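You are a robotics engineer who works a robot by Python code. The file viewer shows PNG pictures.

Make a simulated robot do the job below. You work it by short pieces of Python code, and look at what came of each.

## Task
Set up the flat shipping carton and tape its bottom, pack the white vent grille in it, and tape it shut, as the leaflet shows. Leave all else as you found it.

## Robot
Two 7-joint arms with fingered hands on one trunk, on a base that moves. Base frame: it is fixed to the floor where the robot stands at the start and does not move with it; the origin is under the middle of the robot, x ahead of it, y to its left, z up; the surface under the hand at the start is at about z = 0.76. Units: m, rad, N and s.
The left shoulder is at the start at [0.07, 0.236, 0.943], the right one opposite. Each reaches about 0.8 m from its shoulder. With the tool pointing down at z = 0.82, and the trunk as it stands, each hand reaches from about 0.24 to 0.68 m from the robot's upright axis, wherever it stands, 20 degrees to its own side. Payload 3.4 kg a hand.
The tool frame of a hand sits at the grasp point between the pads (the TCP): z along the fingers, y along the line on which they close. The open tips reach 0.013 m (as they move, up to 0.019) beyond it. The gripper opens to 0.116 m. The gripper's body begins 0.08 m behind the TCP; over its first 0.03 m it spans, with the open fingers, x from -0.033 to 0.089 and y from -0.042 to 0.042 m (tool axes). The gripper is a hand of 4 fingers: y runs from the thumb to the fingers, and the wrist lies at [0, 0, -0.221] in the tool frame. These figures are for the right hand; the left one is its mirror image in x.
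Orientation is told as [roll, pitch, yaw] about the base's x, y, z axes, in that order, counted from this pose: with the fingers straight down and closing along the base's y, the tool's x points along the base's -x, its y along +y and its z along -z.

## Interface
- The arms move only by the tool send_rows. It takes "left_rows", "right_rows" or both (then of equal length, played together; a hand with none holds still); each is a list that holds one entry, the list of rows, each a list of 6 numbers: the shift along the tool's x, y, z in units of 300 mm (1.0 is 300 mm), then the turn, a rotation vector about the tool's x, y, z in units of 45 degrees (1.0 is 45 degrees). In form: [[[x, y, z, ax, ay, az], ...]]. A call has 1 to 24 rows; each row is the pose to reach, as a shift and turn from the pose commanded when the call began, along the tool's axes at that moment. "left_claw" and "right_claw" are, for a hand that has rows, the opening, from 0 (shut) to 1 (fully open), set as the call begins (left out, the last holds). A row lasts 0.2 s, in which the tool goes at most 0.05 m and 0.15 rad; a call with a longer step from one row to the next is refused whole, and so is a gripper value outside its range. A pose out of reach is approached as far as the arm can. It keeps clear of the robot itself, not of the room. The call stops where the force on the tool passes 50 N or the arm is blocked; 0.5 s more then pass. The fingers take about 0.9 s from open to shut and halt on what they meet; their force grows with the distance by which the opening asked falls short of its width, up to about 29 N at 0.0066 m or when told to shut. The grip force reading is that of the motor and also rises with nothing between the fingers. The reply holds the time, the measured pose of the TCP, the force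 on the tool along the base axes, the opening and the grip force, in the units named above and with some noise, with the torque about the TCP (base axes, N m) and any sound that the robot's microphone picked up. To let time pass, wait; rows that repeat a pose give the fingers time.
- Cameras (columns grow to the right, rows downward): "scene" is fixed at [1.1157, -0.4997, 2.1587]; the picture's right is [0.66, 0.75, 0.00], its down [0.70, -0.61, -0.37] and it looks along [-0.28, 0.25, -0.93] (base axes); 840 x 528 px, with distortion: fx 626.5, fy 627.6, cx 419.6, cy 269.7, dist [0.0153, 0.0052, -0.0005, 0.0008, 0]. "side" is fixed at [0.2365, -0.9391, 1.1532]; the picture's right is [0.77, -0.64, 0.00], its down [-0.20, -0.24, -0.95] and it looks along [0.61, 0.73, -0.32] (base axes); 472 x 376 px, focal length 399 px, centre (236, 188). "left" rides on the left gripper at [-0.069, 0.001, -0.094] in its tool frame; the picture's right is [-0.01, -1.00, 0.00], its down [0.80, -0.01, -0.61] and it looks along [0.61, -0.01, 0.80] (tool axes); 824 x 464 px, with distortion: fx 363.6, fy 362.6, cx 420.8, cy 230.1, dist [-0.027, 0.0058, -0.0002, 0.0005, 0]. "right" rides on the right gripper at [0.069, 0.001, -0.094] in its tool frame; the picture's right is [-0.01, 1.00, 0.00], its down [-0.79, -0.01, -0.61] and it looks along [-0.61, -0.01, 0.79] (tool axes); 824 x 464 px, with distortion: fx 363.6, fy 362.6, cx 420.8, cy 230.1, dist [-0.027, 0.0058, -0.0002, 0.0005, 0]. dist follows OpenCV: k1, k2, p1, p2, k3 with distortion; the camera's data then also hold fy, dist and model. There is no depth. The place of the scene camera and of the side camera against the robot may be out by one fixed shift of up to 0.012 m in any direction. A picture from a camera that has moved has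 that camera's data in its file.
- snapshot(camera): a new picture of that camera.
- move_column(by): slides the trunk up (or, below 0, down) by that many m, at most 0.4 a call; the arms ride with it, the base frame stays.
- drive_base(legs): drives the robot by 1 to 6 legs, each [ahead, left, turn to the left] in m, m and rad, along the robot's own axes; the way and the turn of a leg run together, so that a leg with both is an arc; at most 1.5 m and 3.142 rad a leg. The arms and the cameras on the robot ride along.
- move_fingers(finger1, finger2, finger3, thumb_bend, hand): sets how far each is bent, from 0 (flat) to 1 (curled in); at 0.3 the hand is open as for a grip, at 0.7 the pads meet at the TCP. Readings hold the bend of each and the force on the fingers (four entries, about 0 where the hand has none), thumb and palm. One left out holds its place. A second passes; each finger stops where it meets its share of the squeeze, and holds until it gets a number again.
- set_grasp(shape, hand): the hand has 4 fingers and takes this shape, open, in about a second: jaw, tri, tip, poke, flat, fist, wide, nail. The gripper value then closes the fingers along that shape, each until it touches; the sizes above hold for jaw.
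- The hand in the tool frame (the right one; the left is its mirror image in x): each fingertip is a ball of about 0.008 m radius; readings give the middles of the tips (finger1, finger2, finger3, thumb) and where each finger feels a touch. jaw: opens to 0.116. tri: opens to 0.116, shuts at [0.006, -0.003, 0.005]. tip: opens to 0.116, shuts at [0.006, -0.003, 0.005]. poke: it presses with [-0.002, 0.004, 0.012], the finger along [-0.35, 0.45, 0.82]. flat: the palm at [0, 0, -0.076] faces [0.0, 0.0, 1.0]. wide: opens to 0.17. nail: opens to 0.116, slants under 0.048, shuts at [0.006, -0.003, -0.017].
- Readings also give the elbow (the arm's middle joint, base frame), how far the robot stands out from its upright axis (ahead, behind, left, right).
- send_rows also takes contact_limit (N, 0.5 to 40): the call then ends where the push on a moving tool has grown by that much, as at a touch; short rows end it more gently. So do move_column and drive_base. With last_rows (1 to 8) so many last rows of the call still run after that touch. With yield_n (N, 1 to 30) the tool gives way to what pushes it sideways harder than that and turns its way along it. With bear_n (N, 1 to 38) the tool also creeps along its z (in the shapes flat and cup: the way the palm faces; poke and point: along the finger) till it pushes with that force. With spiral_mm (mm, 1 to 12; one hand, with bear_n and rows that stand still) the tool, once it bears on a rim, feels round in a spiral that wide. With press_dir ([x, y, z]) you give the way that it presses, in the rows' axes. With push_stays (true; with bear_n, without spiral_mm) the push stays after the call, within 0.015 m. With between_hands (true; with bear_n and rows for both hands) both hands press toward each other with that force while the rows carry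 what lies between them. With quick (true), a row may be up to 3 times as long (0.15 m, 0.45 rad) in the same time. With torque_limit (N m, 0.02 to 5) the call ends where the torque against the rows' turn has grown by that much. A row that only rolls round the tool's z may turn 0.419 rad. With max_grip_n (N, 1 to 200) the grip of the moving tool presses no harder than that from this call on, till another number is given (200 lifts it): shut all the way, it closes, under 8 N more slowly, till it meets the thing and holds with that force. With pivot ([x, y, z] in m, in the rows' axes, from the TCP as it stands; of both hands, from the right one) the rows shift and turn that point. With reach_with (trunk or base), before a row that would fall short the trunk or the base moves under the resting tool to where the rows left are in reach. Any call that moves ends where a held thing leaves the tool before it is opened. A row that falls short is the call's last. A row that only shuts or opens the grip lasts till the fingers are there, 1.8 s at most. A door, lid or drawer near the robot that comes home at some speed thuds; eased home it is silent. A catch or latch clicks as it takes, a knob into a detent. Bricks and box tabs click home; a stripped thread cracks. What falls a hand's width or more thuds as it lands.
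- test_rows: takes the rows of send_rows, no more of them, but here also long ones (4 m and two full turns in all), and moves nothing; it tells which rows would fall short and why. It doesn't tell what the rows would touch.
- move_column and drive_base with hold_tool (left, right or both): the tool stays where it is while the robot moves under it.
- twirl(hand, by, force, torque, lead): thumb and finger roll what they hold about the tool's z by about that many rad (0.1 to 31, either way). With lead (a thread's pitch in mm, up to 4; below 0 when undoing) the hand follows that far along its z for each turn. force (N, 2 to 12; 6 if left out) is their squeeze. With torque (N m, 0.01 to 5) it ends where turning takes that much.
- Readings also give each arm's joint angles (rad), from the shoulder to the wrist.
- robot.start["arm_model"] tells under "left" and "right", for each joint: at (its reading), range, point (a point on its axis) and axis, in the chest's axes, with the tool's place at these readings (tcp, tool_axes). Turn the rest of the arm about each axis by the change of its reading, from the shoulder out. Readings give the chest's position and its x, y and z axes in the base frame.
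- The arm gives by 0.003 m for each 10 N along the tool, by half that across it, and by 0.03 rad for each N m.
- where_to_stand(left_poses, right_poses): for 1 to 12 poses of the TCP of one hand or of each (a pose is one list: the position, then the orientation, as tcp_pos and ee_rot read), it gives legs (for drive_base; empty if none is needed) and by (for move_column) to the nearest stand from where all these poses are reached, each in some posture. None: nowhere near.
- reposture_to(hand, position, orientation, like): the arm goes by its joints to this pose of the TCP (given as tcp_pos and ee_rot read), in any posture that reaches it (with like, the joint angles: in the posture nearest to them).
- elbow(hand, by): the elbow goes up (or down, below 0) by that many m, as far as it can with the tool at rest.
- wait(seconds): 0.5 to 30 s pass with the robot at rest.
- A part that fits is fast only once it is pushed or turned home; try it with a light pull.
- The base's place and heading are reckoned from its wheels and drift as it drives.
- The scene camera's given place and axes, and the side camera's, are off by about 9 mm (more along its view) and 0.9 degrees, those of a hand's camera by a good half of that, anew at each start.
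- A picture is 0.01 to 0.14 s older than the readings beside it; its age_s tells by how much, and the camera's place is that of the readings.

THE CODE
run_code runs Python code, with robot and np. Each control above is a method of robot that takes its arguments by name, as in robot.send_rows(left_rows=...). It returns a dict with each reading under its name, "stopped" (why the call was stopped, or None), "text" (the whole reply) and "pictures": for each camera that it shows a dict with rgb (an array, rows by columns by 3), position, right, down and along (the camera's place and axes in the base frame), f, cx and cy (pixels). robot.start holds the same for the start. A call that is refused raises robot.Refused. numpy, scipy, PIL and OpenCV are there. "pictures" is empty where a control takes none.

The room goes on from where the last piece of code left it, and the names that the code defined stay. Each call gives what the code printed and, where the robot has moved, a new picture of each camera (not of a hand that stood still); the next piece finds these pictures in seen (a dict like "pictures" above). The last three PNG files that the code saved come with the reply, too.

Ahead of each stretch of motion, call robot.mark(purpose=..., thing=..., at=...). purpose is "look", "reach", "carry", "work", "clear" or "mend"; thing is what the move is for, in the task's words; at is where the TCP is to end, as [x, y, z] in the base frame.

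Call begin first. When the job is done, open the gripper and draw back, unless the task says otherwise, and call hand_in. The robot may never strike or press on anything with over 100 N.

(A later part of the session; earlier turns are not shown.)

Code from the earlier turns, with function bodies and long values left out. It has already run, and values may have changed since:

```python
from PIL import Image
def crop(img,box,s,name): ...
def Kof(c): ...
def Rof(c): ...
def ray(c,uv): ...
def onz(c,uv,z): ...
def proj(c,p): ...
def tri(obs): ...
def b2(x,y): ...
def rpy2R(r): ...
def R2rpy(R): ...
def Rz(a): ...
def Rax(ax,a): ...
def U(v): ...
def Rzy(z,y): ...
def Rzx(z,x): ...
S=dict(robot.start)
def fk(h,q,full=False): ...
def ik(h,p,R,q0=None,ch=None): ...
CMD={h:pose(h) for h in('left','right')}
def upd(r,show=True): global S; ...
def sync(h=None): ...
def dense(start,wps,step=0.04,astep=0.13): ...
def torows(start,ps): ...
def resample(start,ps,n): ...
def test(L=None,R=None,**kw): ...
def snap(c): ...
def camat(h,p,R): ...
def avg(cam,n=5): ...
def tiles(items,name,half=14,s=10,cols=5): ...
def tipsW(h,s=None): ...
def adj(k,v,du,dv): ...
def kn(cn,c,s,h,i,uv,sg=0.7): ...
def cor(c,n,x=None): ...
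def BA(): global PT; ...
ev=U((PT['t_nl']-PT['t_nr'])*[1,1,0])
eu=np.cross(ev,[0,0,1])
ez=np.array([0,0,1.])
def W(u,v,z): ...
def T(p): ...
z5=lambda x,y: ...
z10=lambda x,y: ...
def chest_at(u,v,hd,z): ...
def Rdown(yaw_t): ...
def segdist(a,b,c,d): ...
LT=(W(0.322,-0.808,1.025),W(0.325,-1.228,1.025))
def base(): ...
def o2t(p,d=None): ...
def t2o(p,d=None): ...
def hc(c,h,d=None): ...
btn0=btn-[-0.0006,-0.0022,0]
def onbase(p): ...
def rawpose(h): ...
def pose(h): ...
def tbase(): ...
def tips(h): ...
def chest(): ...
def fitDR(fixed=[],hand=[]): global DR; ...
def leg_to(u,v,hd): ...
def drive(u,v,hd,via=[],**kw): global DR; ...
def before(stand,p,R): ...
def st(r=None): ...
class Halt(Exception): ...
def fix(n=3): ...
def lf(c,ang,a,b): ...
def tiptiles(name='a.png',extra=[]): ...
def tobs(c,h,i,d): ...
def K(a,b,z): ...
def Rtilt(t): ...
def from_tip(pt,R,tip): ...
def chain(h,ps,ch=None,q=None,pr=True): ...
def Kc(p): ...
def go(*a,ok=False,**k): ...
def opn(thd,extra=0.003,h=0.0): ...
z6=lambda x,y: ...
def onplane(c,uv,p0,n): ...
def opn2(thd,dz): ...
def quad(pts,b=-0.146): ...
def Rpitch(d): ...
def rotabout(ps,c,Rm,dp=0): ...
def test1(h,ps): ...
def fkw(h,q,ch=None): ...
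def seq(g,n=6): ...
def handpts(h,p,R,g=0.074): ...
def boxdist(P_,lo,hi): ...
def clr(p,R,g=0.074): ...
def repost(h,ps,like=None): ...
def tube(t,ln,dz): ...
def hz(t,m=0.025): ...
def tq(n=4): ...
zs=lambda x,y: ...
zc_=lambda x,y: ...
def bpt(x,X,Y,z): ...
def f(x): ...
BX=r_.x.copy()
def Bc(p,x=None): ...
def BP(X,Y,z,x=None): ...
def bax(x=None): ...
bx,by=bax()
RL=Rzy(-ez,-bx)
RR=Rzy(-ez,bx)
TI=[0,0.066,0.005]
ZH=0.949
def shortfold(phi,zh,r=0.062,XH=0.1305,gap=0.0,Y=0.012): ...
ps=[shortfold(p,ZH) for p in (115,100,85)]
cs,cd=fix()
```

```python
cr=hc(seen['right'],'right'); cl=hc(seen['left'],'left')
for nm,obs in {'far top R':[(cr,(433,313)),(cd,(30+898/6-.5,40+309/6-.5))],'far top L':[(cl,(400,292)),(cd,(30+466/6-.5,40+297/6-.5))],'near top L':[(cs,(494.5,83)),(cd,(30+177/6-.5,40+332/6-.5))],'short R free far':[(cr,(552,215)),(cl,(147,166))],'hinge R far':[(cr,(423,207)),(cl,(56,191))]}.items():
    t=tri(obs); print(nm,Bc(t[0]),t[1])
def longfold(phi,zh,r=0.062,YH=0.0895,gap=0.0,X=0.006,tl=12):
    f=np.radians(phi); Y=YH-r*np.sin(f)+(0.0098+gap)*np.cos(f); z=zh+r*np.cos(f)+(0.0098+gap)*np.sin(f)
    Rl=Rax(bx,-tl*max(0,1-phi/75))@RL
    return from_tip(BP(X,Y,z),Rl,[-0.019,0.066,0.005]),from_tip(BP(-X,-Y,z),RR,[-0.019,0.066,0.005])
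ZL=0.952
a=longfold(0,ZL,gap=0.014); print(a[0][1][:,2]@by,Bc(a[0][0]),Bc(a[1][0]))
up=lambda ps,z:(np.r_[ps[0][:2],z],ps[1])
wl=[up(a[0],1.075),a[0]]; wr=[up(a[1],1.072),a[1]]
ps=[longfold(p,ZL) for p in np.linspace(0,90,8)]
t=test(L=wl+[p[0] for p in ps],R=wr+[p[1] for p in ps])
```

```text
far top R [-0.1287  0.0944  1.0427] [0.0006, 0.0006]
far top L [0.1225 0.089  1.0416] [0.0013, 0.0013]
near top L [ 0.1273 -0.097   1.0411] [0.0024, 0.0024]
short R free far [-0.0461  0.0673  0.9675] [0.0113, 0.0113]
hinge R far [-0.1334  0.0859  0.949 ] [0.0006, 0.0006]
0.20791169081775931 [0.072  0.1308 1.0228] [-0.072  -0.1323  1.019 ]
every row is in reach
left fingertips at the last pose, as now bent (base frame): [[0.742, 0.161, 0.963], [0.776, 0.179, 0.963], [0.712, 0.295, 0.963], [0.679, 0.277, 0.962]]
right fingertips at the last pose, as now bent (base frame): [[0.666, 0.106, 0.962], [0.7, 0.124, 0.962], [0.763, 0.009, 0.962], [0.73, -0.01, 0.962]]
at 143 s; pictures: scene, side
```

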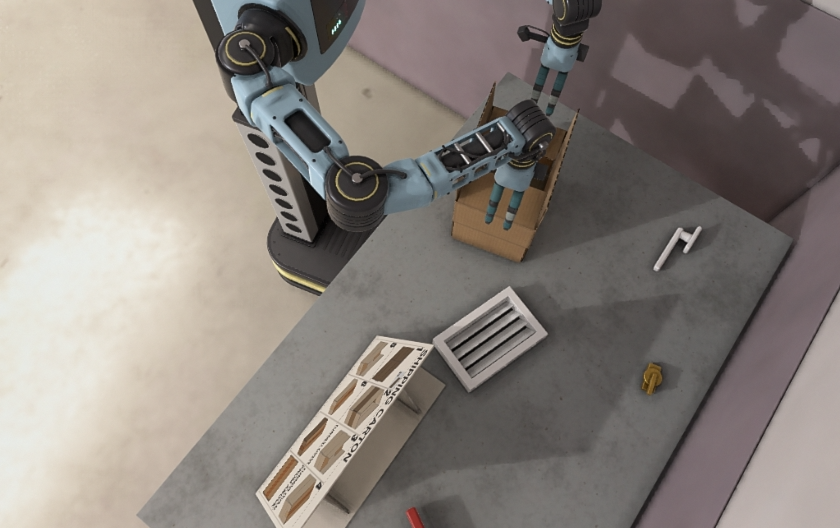

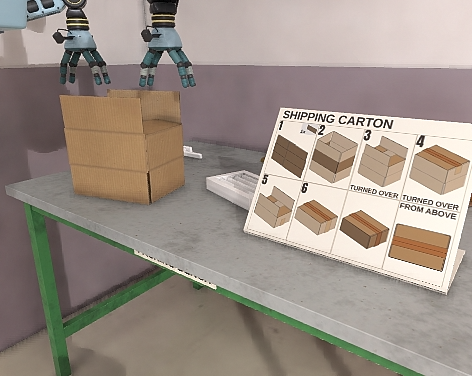

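```python
c_=BP(-0.002,-0.002,0); BX[:2]=T(c_)[:2]; BX[2]=16.6; BX[3]=0
bx,by=bax(); RL=Rzy(-ez,-bx); RR=Rzy(-ez,bx)
a=longfold(0,ZL,gap=0.016,X=0.009)
robot.mark(purpose='reach',thing='long flaps',at=list(a[1][0]))
r=go(L=[up(a[0],1.075),(*a[0],2)],R=[up(a[1],1.072),(*a[1],2)],show=False)
ps=[longfold(0,ZL,gap=0.005,X=0.009)]+[longfold(p,ZL,X=0.009) for p in np.linspace(5,50,7)]
robot.mark(purpose='work',thing='long flaps',at=list(longfold(90,ZL,X=0.009)[1][0]))
r=go(L=[(*p[0],1) for p in ps],R=[(*p[1],1) for p in ps])
cs,cd=fix(); crop(cd['rgb'],(30,40,240,220),6,'a.png')
```

```text
t 147.6 stopped: None chest z 1.3444
  left T [ 0.2532 -0.2564  1.0078] z [ 0.07  0.02 -1.  ] y [ 0.31 -0.95  0.01] F [6.  3.2 3.3] Tq [-0.2  -0.07  0.47] gap 0.1156 gf 0.0 ff [6.6, 0.0, 0.0, 0.0, 0.1, 0.1] q [ 1.05  0.23 -1.09  1.16  0.92 -1.6  -0.74]
  right T [ 0.1653 -0.4399  1.0058] z [-0.01  0.   -1.  ] y [-0.3   0.95  0.01] F [-4.5 -2.6  2.5] Tq [0.15 0.03 0.35] gap 0.1155 gf 0.0 ff [0.1, 5.0, 0.0, 0.0, 0.1, 0.0] q [ 1.37  0.54 -1.69  1.76  1.36 -1.38 -0.37]
  >> left_touch: [[-0.0233, 0.074, 0.0088], -, -, -]
  >> right_touch: [-, [-0.0222, 0.0734, 0.0092], -, -]
  >> left joints allow a turn about the tool's z of: [2.269, -4.189]
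  >> right joints allow a turn about the tool's z of: [3.665, -2.618]
at 148 s; pictures: scene, right, left, side, a.png
```

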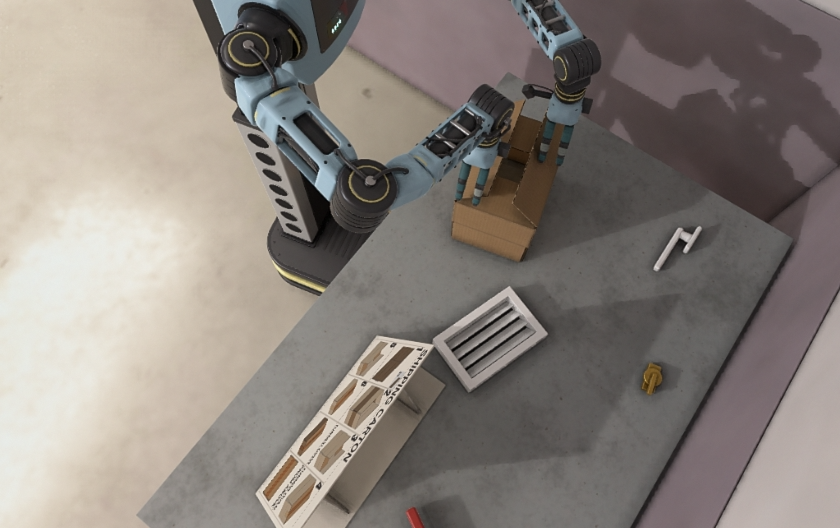

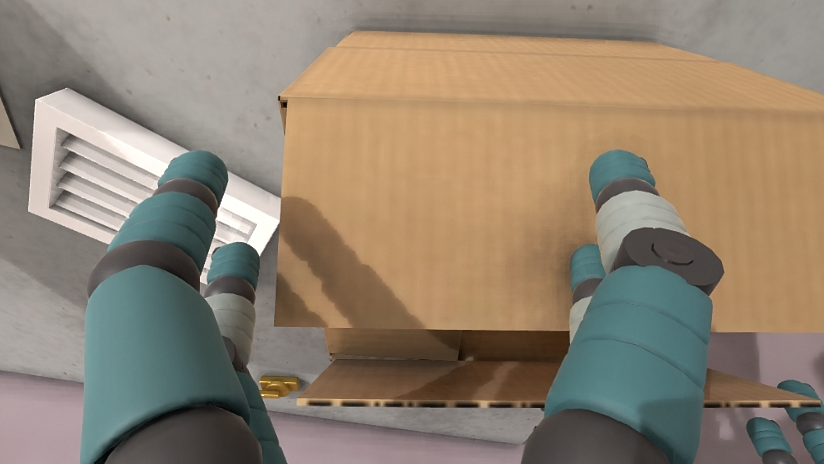

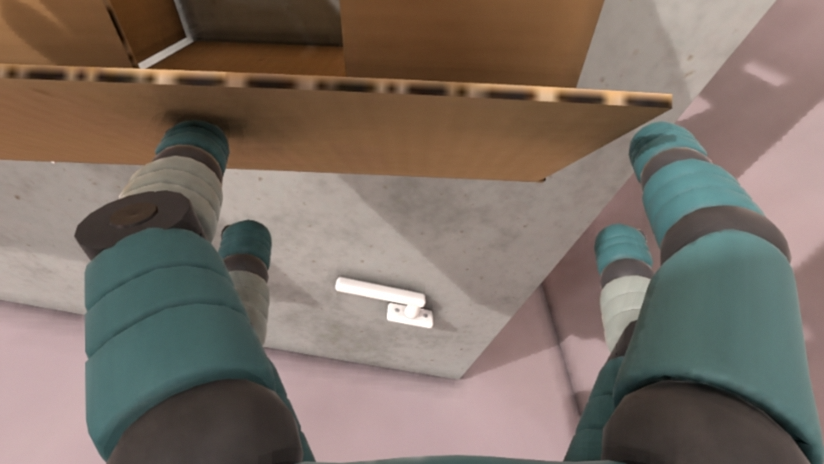

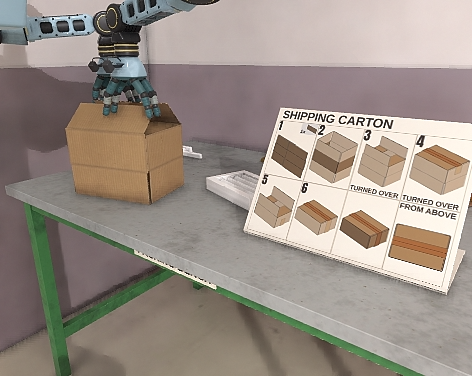

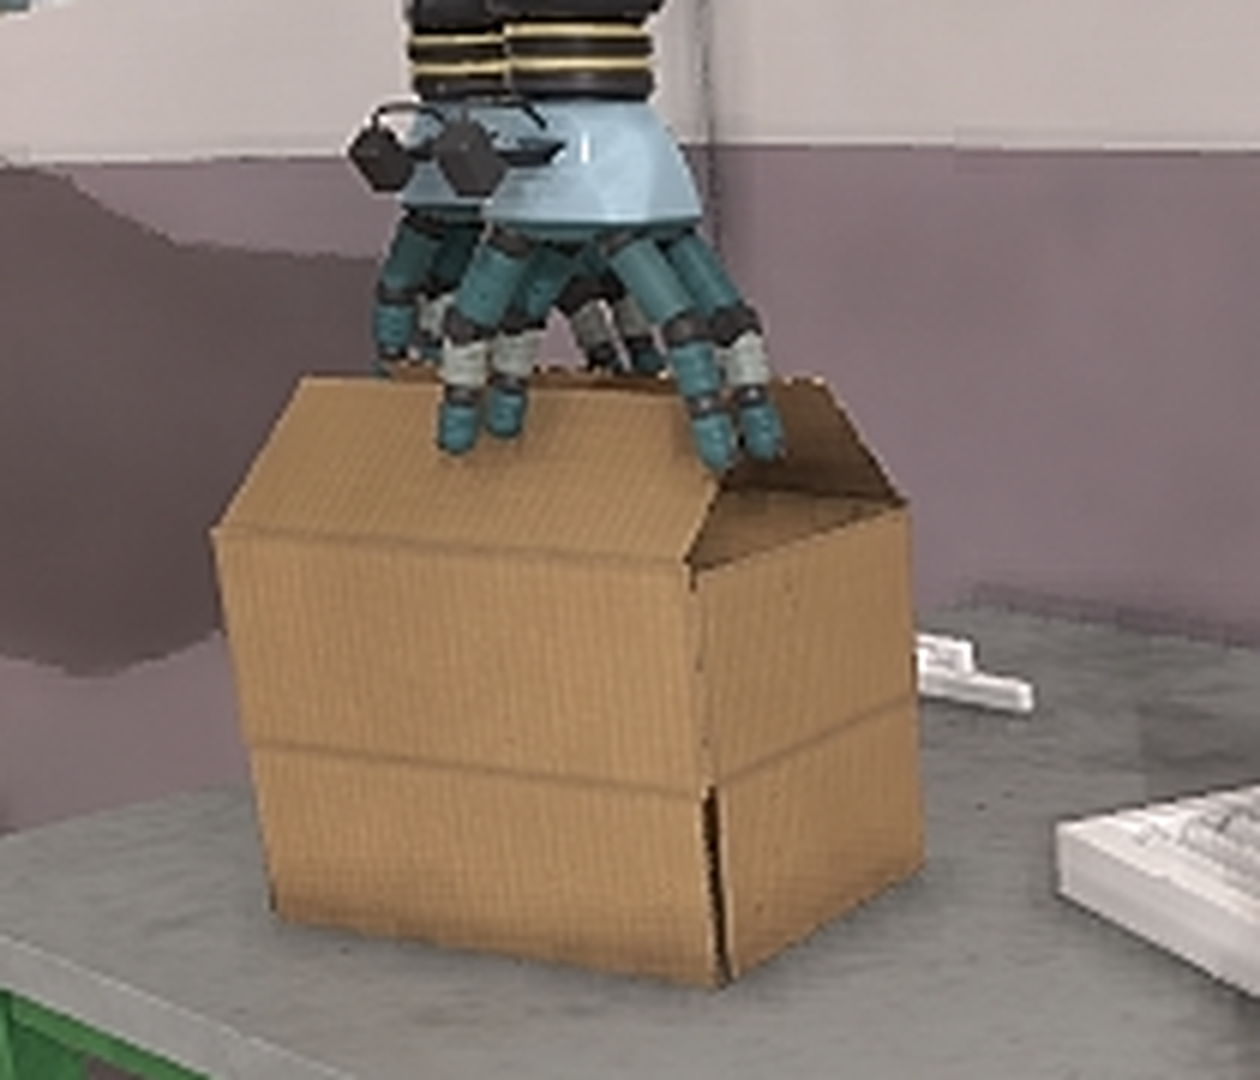

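```python
ps=[longfold(p,ZL,X=0.009,r=rr) for p,rr in zip(list(np.linspace(57,90,7))+[90],list(np.linspace(0.062,0.064,7))+[0.064])]
r=go(L=[(*p[0],1) for p in ps],R=[(*p[1],1) for p in ps])
print([Bc(t).round(4) for t in tips('left')],[Bc(t).round(4) for t in tips('right')])
cs,cd=fix(); crop(cd['rgb'],(30,40,240,220),6,'a.png')
```

```text
t 149.9 stopped: None chest z 1.3433
  left T [ 0.2322 -0.2661  0.9701] z [ 0.   -0.01 -1.  ] y [ 0.29 -0.96  0.01] F [ 3.5 -1.   4.8] Tq [-0.31 -0.06  0.22] gap 0.1155 gf 0.1 ff [4.9, 0.0, 0.0, 0.0, 0.0, 0.0] q [ 0.99  0.22 -1.1   1.13  0.93 -1.58 -0.76]
  right T [ 0.1883 -0.4326  0.9685] z [-0.    0.01 -1.  ] y [-0.29  0.96  0.01] F [-1.9  1.3  3.8] Tq [0.33 0.05 0.14] gap 0.1157 gf 0.0 ff [0.0, 4.2, 0.1, 0.1, 0.0, 0.1] q [ 1.31  0.48 -1.71  1.6   1.32 -1.31 -0.45]
  >> left_touch: [[-0.019, 0.0662, 0.01], -, -, -]
  >> right_touch: [-, [-0.0189, 0.0674, 0.0114], -, -]
  >> left joints allow a turn about the tool's z of: [2.269, -4.189]
  >> right joints allow a turn about the tool's z of: [3.491, -2.443]
[array([0.0084, 0.0272, 0.9662]), array([0.0093, 0.0654, 0.9657]), array([0.1402, 0.0634, 0.9658]), array([0.1407, 0.0262, 0.9644])] [array([-0.0069, -0.0641,  0.9647]), array([-0.0056, -0.0266,  0.9644]), array([-0.1367, -0.0247,  0.9627]), array([-0.1387, -0.0635,  0.9623])]
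at 150 s; pictures: scene, right, left, side, a.png
```

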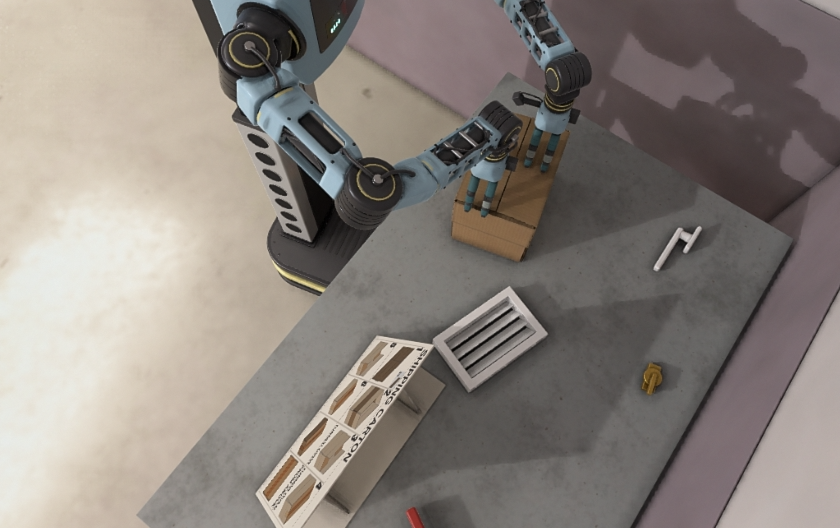

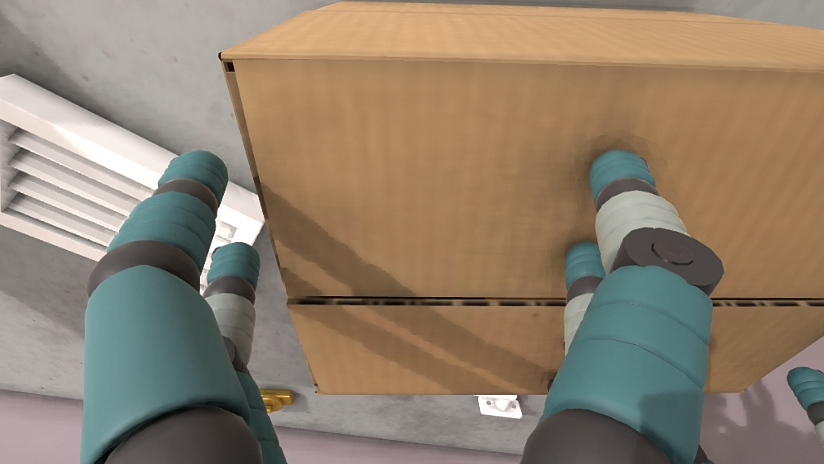

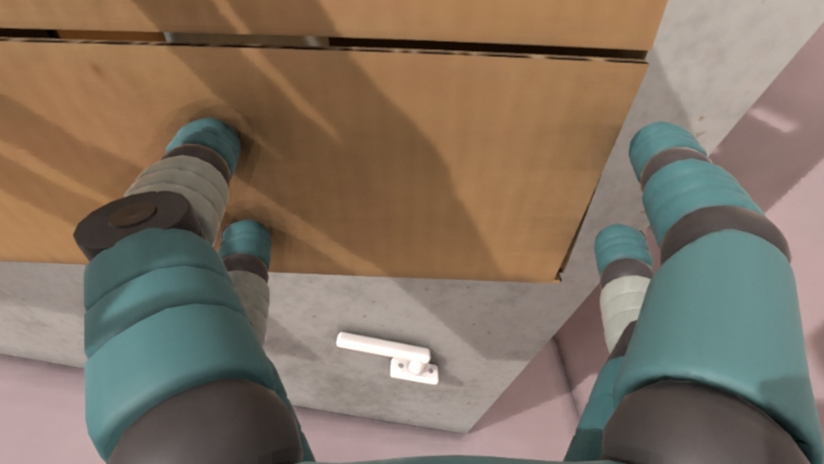

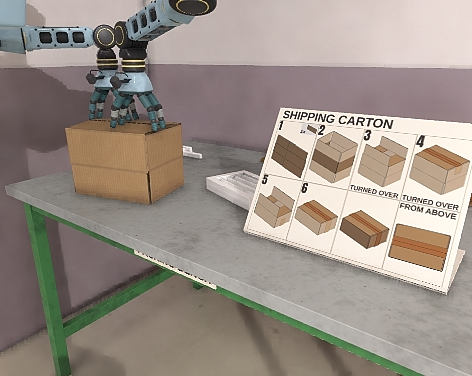

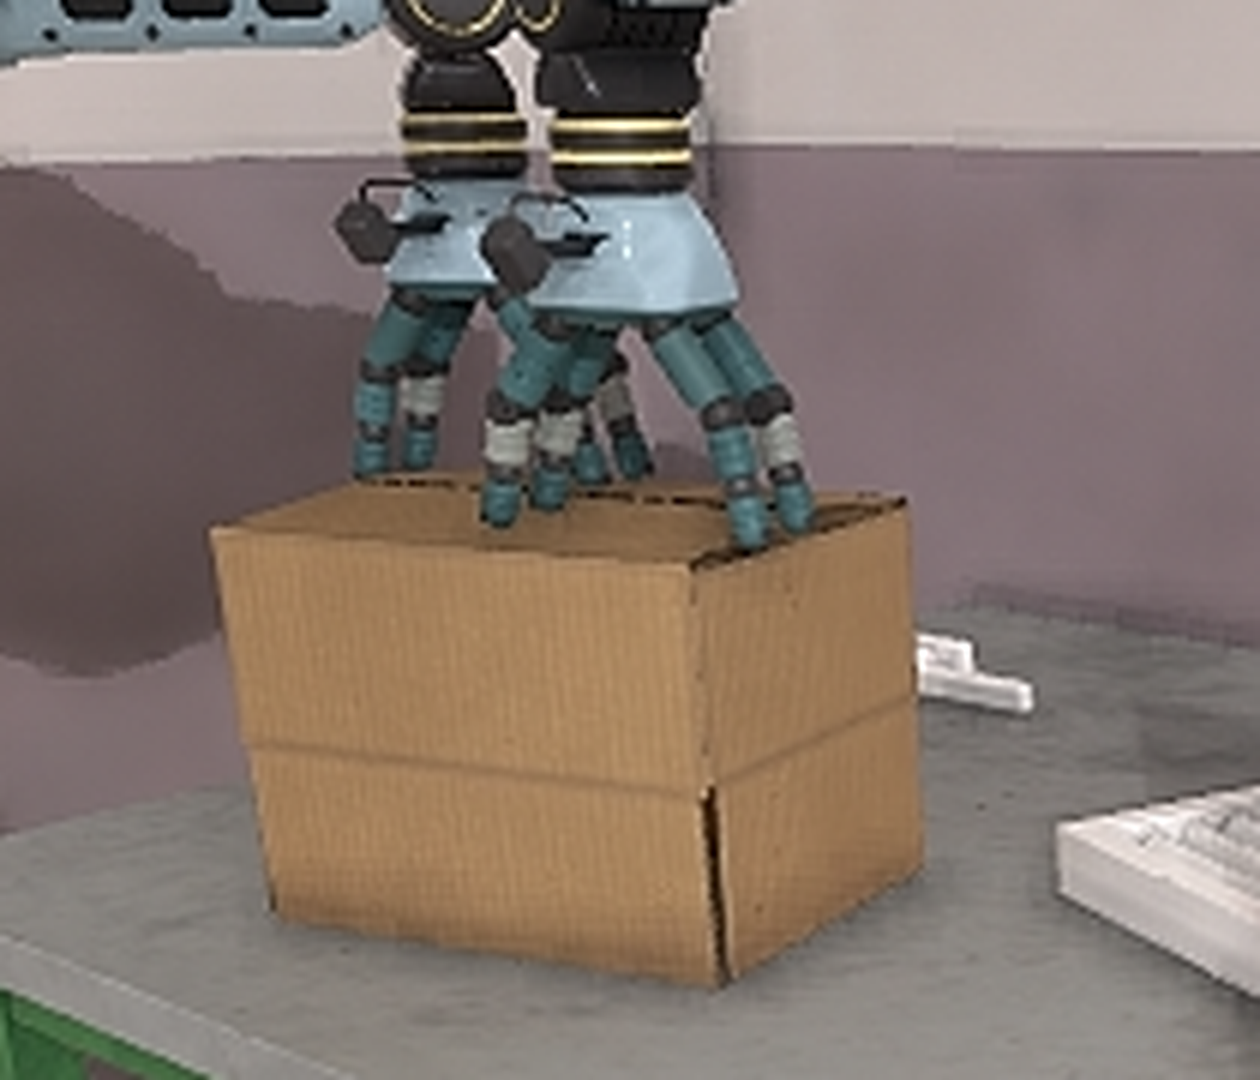

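```python
r=go(L=[(CMD['left'][0]-ez*0.007,CMD['left'][1],4)],R=[(CMD['right'][0]-ez*0.006,CMD['right'][1],4)],contact_limit=4,ok=True)
print([Bc(t).round(4) for t in tips('left')],[Bc(t).round(4) for t in tips('right')])
VF={h:hc(snap(h),h) for h in('left','right')}; cs,cd=fix(); VF['cs']=cs; VF['cd']=cd
Image.fromarray(np.vstack([VF['right']['rgb'],VF['left']['rgb']])).save('b.png')
robot.mark(purpose='clear',thing='long flaps',at=list(BP(-0.12,-0.08,1.13)))
ps=[longfold(p,ZL,X=0.009,r=0.064) for p in (78,64,50)]
r=go(L=[(*p[0],1) for p in ps]+[(BP(0.12,0.02,1.13),RL,4)],R=[(*p[1],1) for p in ps]+[(BP(-0.12,-0.08,1.13),RR,4)])
cs,cd=fix(); crop(cd['rgb'],(30,40,240,220),6,'a.png')
```

```text
t 151.1 stopped: None chest z 1.3434
  left T [ 0.2323 -0.2654  0.9636] z [ 0.   -0.02 -1.  ] y [ 0.29 -0.96  0.02] F [1.9 0.2 5.4] Tq [-0.39 -0.11  0.13] gap 0.1162 gf 0.0 ff [3.6, 2.3, 0.0, 0.0, 0.0, 0.0] q [ 0.98  0.22 -1.1   1.12  0.93 -1.56 -0.77]
  right T [ 0.1881 -0.4331  0.9631] z [-0.    0.01 -1.  ] y [-0.29  0.96  0.01] F [-0.2  0.6  7.2] Tq [0.43 0.13 0.07] gap 0.1157 gf 0.0 ff [2.7, 3.6, 0.0, 0.0, 0.1, 0.1] q [ 1.3   0.48 -1.71  1.59  1.32 -1.3  -0.45]
  >> left_touch: [[-0.0186, 0.066, 0.0108], [0.0191, 0.0659, 0.0112], -, -]
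  >> right_touch: [[0.0185, 0.0659, 0.0108], [-0.0194, 0.0661, 0.0106], -, -]
  >> left joints allow a turn about the tool's z of: [2.269, -4.189]
  >> right joints allow a turn about the tool's z of: [3.491, -2.443]
[array([0.0096, 0.0276, 0.9596]), array([0.0099, 0.0653, 0.9595]), array([0.1408, 0.064 , 0.959 ]), array([0.1414, 0.0268, 0.9576])] [array([-0.0073, -0.0643,  0.9593]), array([-0.0078, -0.0255,  0.9583]), array([-0.1372, -0.0252,  0.9573]), array([-0.139 , -0.064 ,  0.9569])]
t 153.9 stopped: None chest z 1.34
  left T [ 0.1942 -0.2279  1.1315] z [-0.  0. -1.] y [ 0.29 -0.96 -0.  ] F [-0.5 -0.1 -0.3] Tq [-0.02 -0.01 -0.01] gap 0.1162 gf 0.0 ff [0.0, 0.0, 0.0, 0.1, 0.0, 0.0] q [ 1.24  0.47 -1.08  1.53  1.24 -1.88 -0.6 ]
  right T [ 0.1674 -0.4853  1.13  ] z [-0. -0. -1.] y [-0.28  0.96 -0.  ] F [ 0.3 -0.3 -0.5] Tq [ 0.   -0.04 -0.01] gap 0.1157 gf 0.2 ff [0.1, 0.0, 0.0, 0.0, 0.0, 0.0] q [ 1.57  0.74 -1.53  1.96  1.58 -1.61 -0.38]
  >> left joints allow a turn about the tool's z of: [2.443, -3.665]
  >> right joints allow a turn about the tool's z of: [3.316, -2.618]
at 154 s; pictures: scene, right, left, side, b.png, a.png
```

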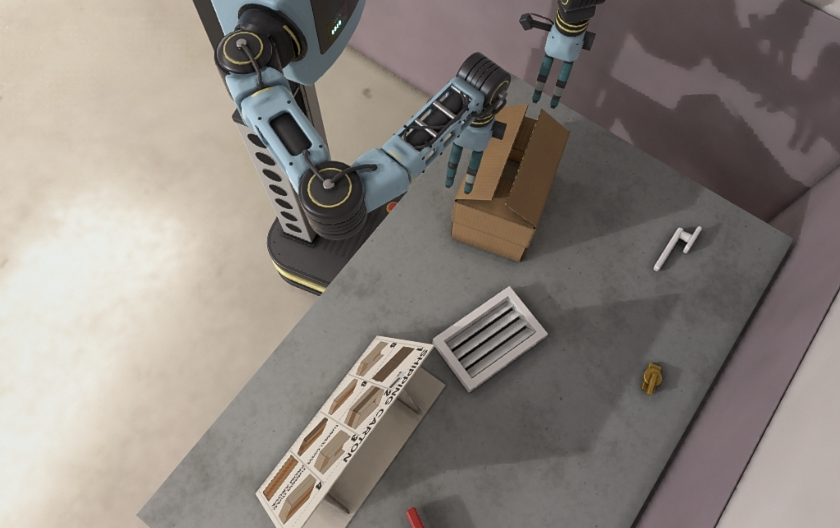

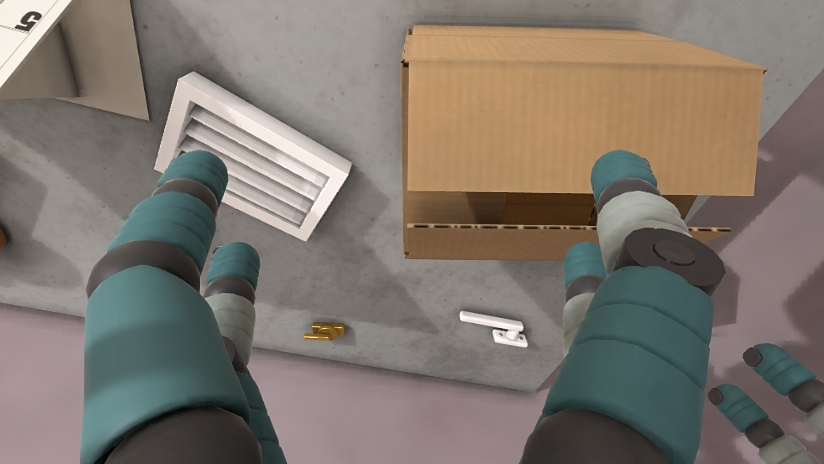

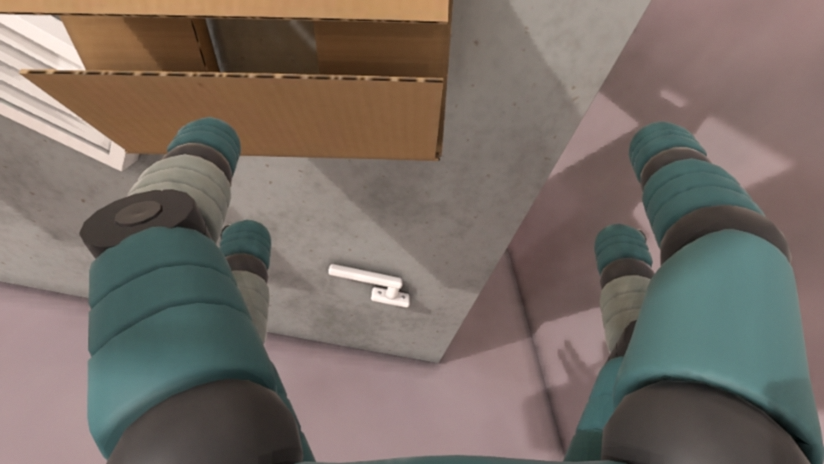

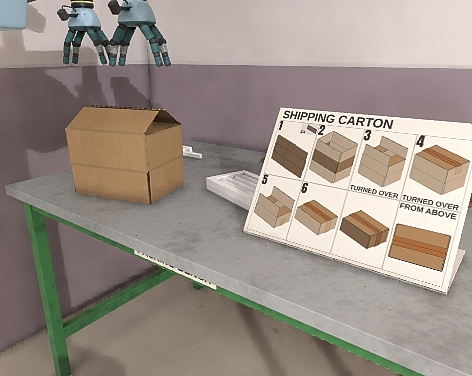

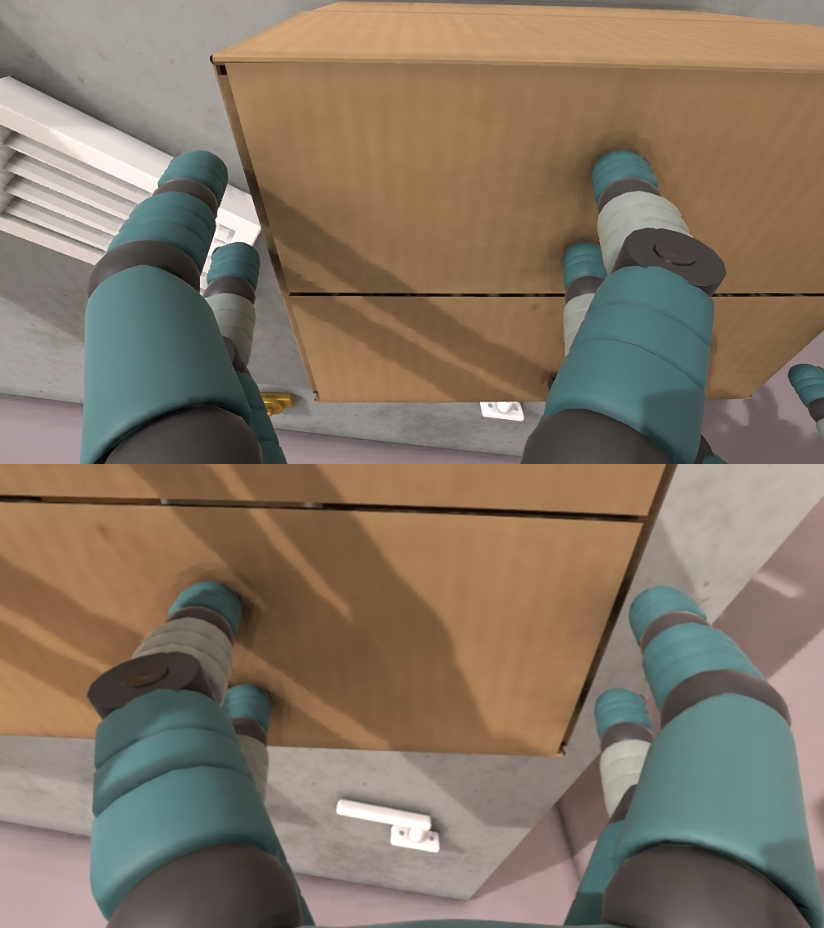

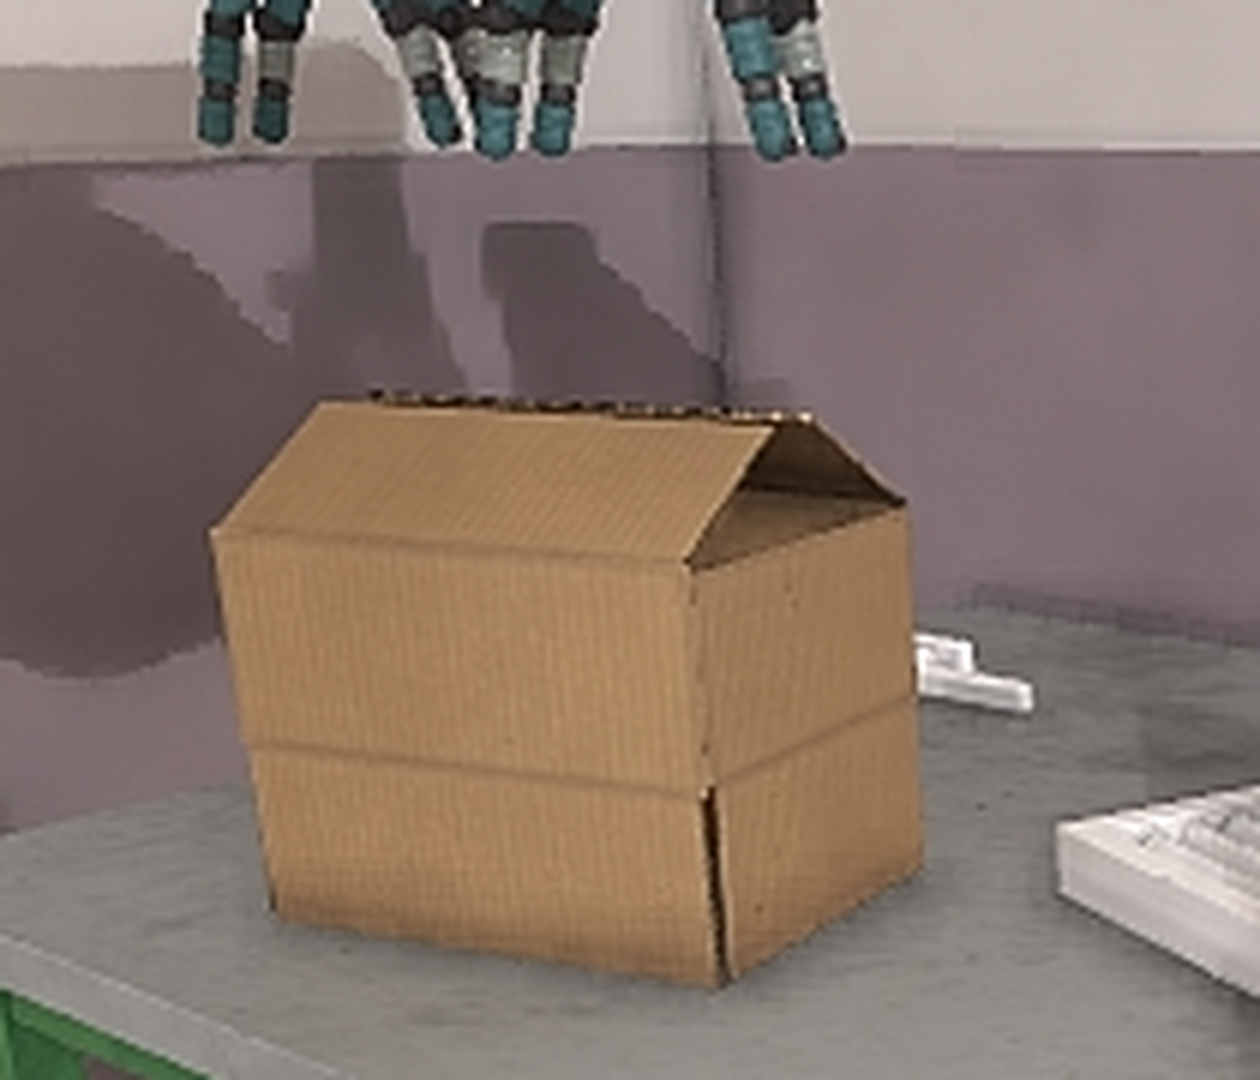

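```python
for h,pts in(('right',[(213,60),(288,295),(316,401),(752,398)]),('left',[(645,55),(565,292)])):
    for v in pts: print(h,Bc(onz(VF[h],v,0.952)))
h0=onz(cs,(410.8,509),0.805); h1=onz(cs,(419,527),0.805); print(T(h0),T(h1)); hdir=U(h1-h0); ga=np.degrees(np.arctan2(hdir@ev,hdir@eu)); print(ga)
# gun geometry in its own frame: x along the handle from its end, y to the left
e0=np.array([0.4582,-1.2013]); Rg=Rz(9.8)[:2,:2]
G_hub=Rg.T@(np.array([0.639,-1.145])-e0); G_rol=Rg.T@(np.array([0.7535,-1.187])-e0); print(G_hub,G_rol,np.linalg.norm(G_rol-G_hub),np.degrees(np.arctan2(*(G_rol-G_hub)[::-1])))
hubN=T(h0)[:2]+Rz(ga)[:2,:2]@G_hub; rolN=T(h0)[:2]+Rz(ga)[:2,:2]@G_rol; print(hubN,rolN)
for stand in[(-0.06,-0.92,35,1.34),(-0.06,-0.92,35,1.26),(-0.05,-0.95,45,1.26),(-0.05,-0.90,45,1.26),(-0.05,-0.90,55,1.26)]:
    ch=chest_at(*stand); q=[1.34,1.83,-1.3,1.89,1.64,-1.6,-1.06]
    for z in(1.13,0.785):
        q,e1,e2=ik('right',W(*hubN,z),Rdown(ga-20),q,ch); pw=fkw('right',q,ch)[2]
        print(stand,z,q.round(2),round(e1,4),round(e2,3),'elbow',T(pw[3]),'clear',round(min(segdist(pw[3],pw[5],*LT),segdist(pw[1],pw[3],*LT)),3))
```

```text
right [-0.1255 -0.0956  0.952 ]
right [-0.1255 -0.001   0.952 ]
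right [-0.1295  0.0896  0.952 ]
right [0.1338 0.0953 0.952 ]
left [0.1296 0.0005 0.952 ]
left [0.1313 0.0947 0.952 ]
[ 0.453  -1.0521  0.805 ] [ 0.4862 -1.0693  0.805 ]
-27.328266455113873
[0.1877 0.0247] [ 0.2934 -0.0362] 0.12196003443751557 -29.943654695787128
[ 0.6311 -1.1164] [ 0.6971 -1.219 ]
(-0.06, -0.92, 35, 1.34) 1.13 [ 1.39  1.36 -1.31  1.25  1.51 -1.64 -0.25] 0.0 0.0 elbow [ 0.3511 -1.2353  1.3323] clear 0.308
(-0.06, -0.92, 35, 1.34) 0.785 [ 0.82  0.67 -1.37  0.2   1.76 -0.9  -0.72] 0.0126 0.055 elbow [ 0.3579 -1.0909  1.1851] clear 0.151
(-0.06, -0.92, 35, 1.26) 1.13 [ 1.56  1.31 -1.25  1.19  1.45 -1.86 -0.27] 0.0 0.0 elbow [ 0.3586 -1.2249  1.2684] clear 0.242
(-0.06, -0.92, 35, 1.26) 0.785 [ 0.87  0.97 -1.31  0.7   1.58 -1.07 -0.47] 0.0 0.0 elbow [ 0.3671 -1.162   1.1519] clear 0.132
(-0.05, -0.95, 45, 1.26) 1.13 [ 1.44  1.62 -1.17  1.4   1.53 -1.85 -0.18] 0.0 0.0 elbow [ 0.3687 -1.2484  1.2697] clear 0.242
(-0.05, -0.95, 45, 1.26) 0.785 [ 0.74  1.28 -1.41  1.01  1.75 -0.92 -0.32] 0.0 0.0 elbow [ 0.3971 -1.1917  1.1866] clear 0.172
(-0.05, -0.9, 45, 1.26) 1.13 [ 1.41  1.7  -1.15  1.35  1.53 -1.83 -0.31] 0.0 0.0 elbow [ 0.3531 -1.2141  1.2733] clear 0.246
(-0.05, -0.9, 45, 1.26) 0.785 [ 0.68  1.33 -1.41  0.94  1.87 -0.89 -0.48] 0.0 0.0 elbow [ 0.3914 -1.1538  1.191 ] clear 0.173
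(-0.05, -0.9, 55, 1.26) 1.13 [ 1.33  2.01 -1.18  1.39  1.64 -1.76 -0.38] 0.0 0.0 elbow [ 0.3426 -1.1954  1.2927] clear 0.259
(-0.05, -0.9, 55, 1.26) 0.785 [ 0.62  1.52 -1.69  0.99  2.32 -0.71 -0.66] 0.0 0.0 elbow [ 0.4166 -1.1125  1.223 ] clear 0.205
at 154 s; pictures: none, as the robot has not moved
```

```python
GST=(-0.078,-0.93,45)
gy=ga-15
pp=before(GST,W(0.545,-1.04,1.15),Rdown(gy)); print(T(pp[0]))
robot.mark(purpose='reach',thing='tape gun',at=list(W(*hubN,0.79)))
t=test(R=[pp])
r=go(R=[pp])
r=upd(robot.set_grasp(shape='wide',hand='right'),False); print(S['right_fingertips'],S['right_finger_gap'])
assert pose('right')[0][2]>1.12 and pose('left')[0][2]>1.1
r=drive(-0.20,-0.90,45)
```

```text
[ 0.2056 -0.8842  1.15  ]
every row is in reach
right fingertips at the last pose, as now bent (base frame): [[0.885, -0.331, 1.145], [0.904, -0.364, 1.145], [0.791, -0.43, 1.145], [0.771, -0.398, 1.145]]
t 157.6 stopped: None chest z 1.3376
  left T [ 0.1939 -0.2284  1.1319] z [-0.  0. -1.] y [ 0.29 -0.96 -0.  ] F [0.2 0.1 0.2] Tq [-0.01  0.02  0.03] gap 0.1162 gf 0.0 ff [0.1, 0.0, 0.1, 0.0, 0.0, 0.0] q [ 1.25  0.47 -1.08  1.52  1.25 -1.88 -0.6 ]
  right T [ 0.2052 -0.8847  1.1492] z [ 0.  0. -1.] y [0.96 0.3  0.  ] F [ 0.1  0.3 -0.2] Tq [ 0.01  0.01 -0.01] gap 0.1157 gf 0.1 ff [0.1, 0.1, 0.0, 0.0, 0.0, 0.1] q [ 1.52  1.73 -1.42  1.8   1.6  -1.66  0.03]
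  >> right joints allow a turn about the tool's z of: [2.967, -2.967]
[[0.0194, 0.0922, -0.0108], [-0.0187, 0.093, -0.0127], [-0.019, -0.0938, -0.013], [0.0198, -0.0947, -0.0147]] 0.1686
t 161.5 stopped: None chest z 1.3363
  left T [ 0.0729 -0.4484  1.1308] z [-0.  0. -1.] y [ 0.74 -0.67 -0.  ] F [ 0.3 -0.3  0.5] Tq [-0.03  0.01  0.01] gap 0.1162 gf 0.1 ff [0.1, 0.1, 0.1, 0.0, 0.1, 0.0] q [ 1.25  0.47 -1.08  1.52  1.25 -1.88 -0.6 ]
  right T [ 0.4213 -1.0001  1.1485] z [ 0.  0. -1.] y [0.66 0.75 0.  ] F [-0.9 -0.2 -0.5] Tq [ 0.    0.01 -0.01] gap 0.1691 gf 0.0 ff [0.0, 0.1, 0.1, 0.0, 0.0, 0.1] q [ 1.52  1.72 -1.41  1.8   1.6  -1.66  0.03]
base in table frame [-0.2048 -0.9024  0.    ] 45.55605782221364
at 162 s; pictures: scene, right, left, side
```

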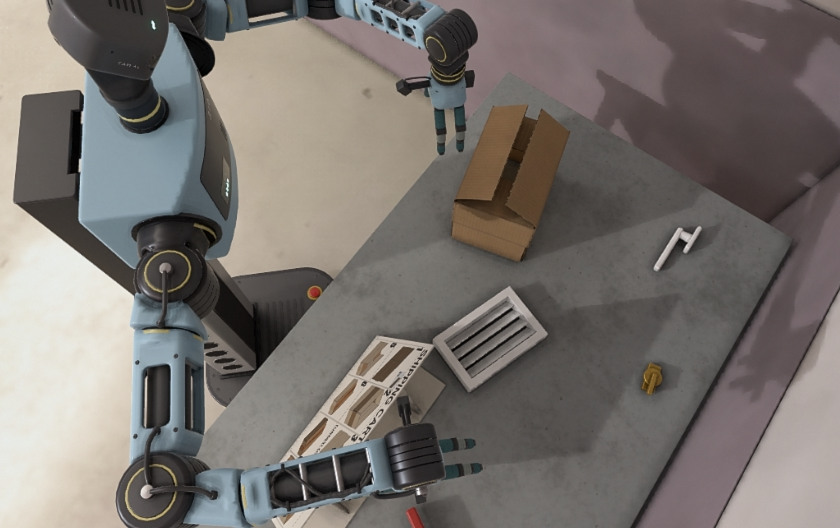

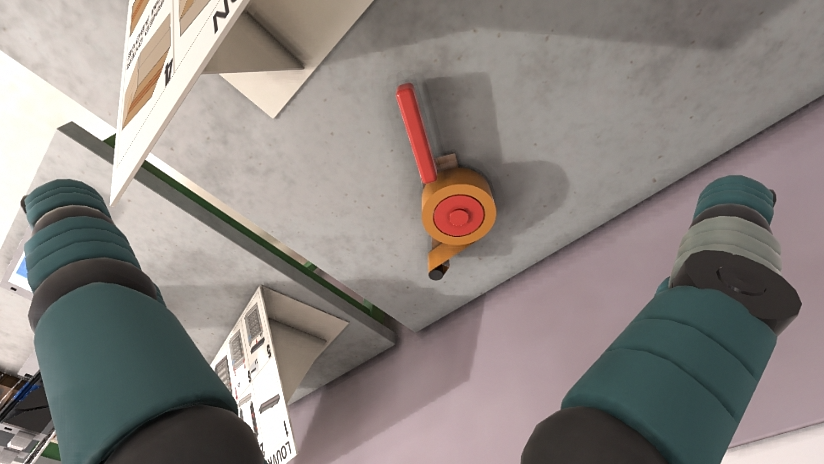

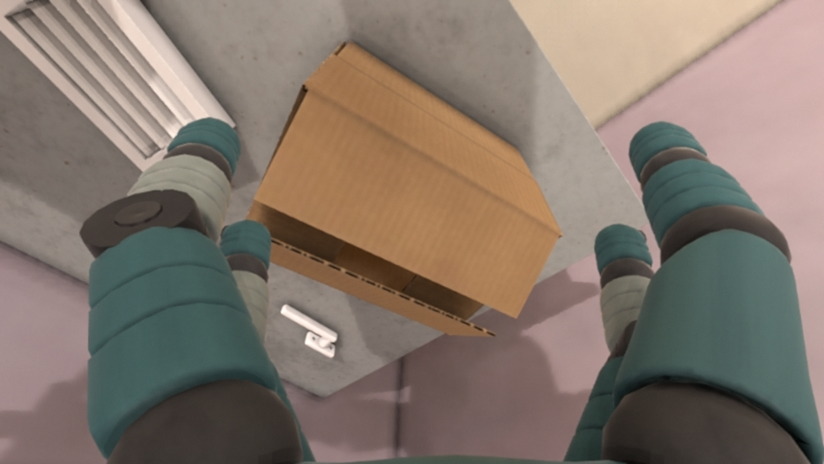

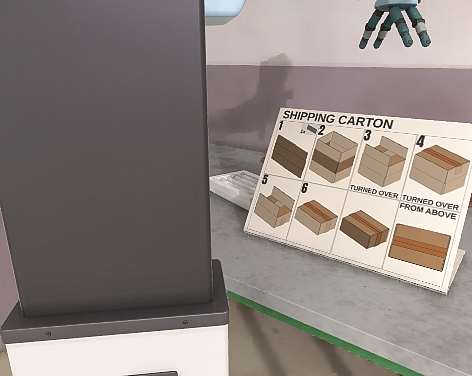

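```python
cs,cd=fix()
tiptiles(extra=[(cs['rgb'],proj(cs,o2t(onbase(btn0))),'btn %s'%proj(cs,o2t(onbase(btn0))).round(1))])
```

```text
at 162 s; pictures: a.png
```

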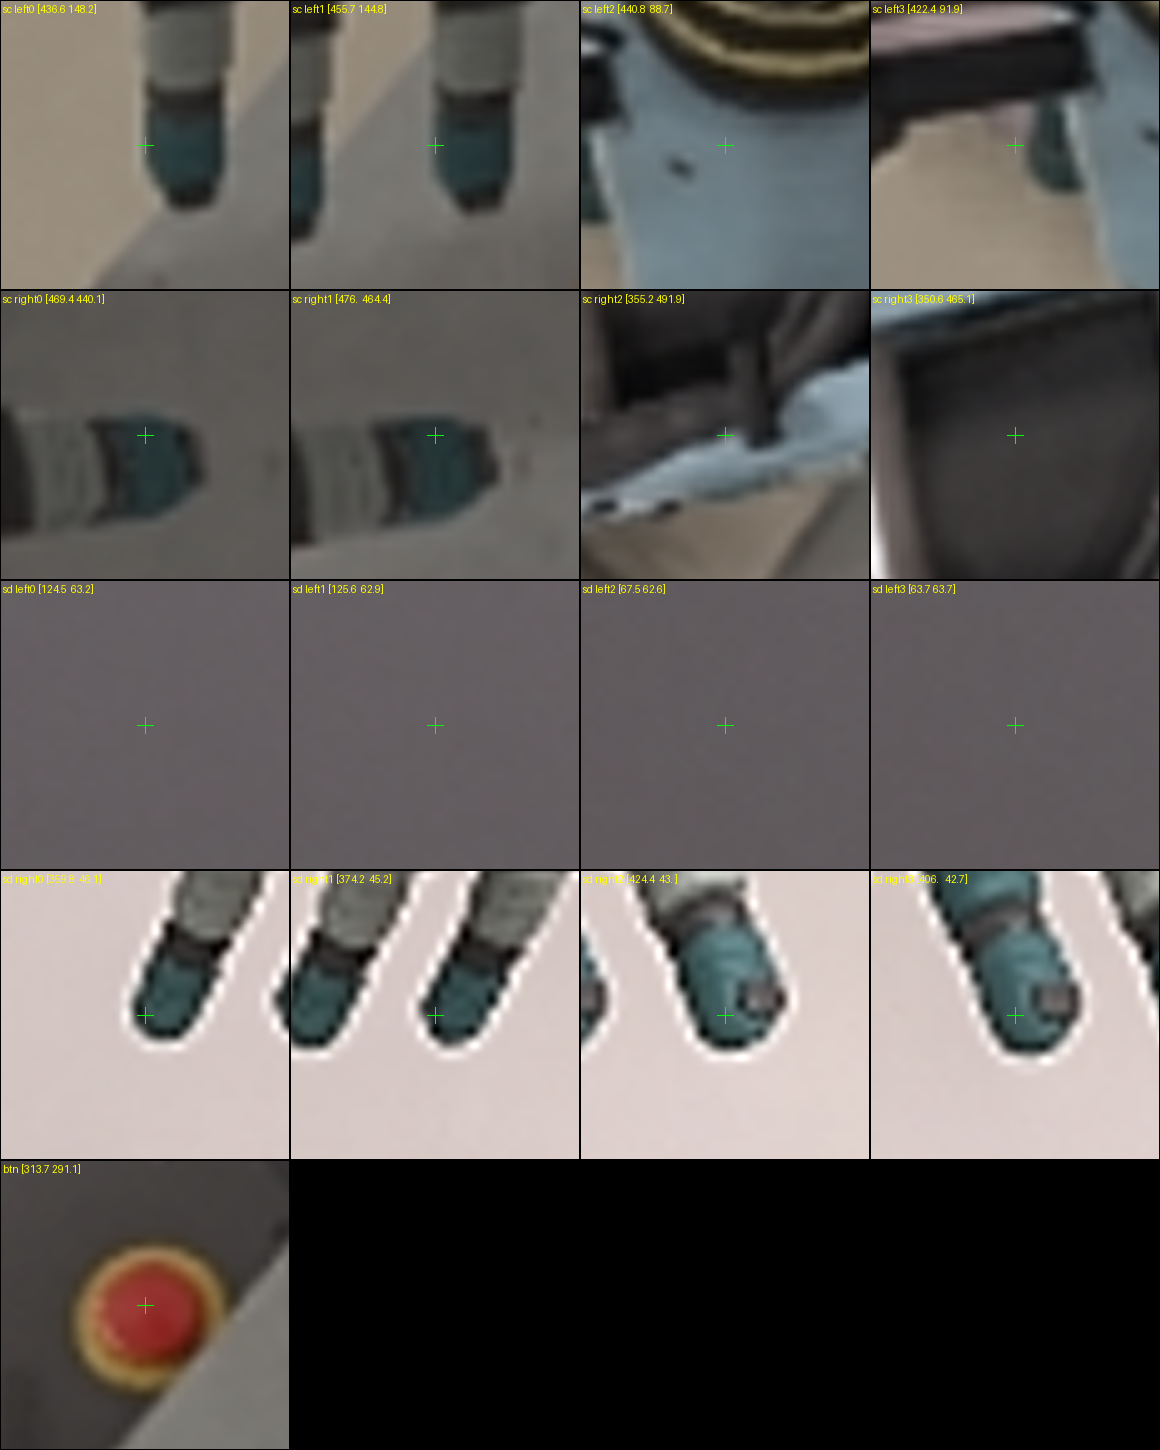

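```python
fitDR([tobs(cs,'left',0,(4,2.3)),tobs(cs,'left',1,(4,2.5)),tobs(cs,'right',0,(1,3.2)),tobs(cs,'right',1,(1.3,3.2)),tobs(cd,'right',0,(1.7,-.6)),tobs(cd,'right',1,(1.7,0)),tobs(cd,'right',2,(.6,-.3)),tobs(cd,'right',3,(1.3,.2)),(cs,onbase(btn0),(314.2,292))])
c7=hc(seen['right'],'right')
r=drive(*GST)
c8=hc(avg('right',3),'right')
crop(c8['rgb'],(340,0,560,260),4,'a.png')
```

```text
DR [-0.002   0.0039 -0.0265] res [-0.8 -0.5 -0.7 -0.6  0.6 -0.1 -0.1  0.1  0.1  0.9  0.1 -0.   1.1  0.4  0.  -0.3  2.2 -0.7  0.2  0.2 -0.3]
t 163.6 stopped: None chest z 1.3369
  left T [ 0.2011 -0.4793  1.1316] z [-0.  0. -1.] y [ 0.74 -0.67 -0.  ] F [ 0.7 -0.2 -0.4] Tq [-0.04  0.01  0.01] gap 0.1162 gf 0.1 ff [0.1, 0.0, 0.1, 0.0, 0.1, 0.0] q [ 1.25  0.47 -1.08  1.52  1.25 -1.88 -0.6 ]
  right T [ 0.545  -1.0348  1.1512] z [ 0.  0. -1.] y [0.67 0.74 0.  ] F [-0.2  0.7  0.6] Tq [-0.02 -0.02 -0.03] gap 0.1691 gf 0.0 ff [0.0, 0.1, 0.0, 0.1, 0.0, 0.1] q [ 1.52  1.72 -1.41  1.8   1.6  -1.66  0.03]
base in table frame [-0.0734 -0.9296  0.    ] 45.079899631223235
at 164 s; pictures: scene, right, left, side, a.png
```

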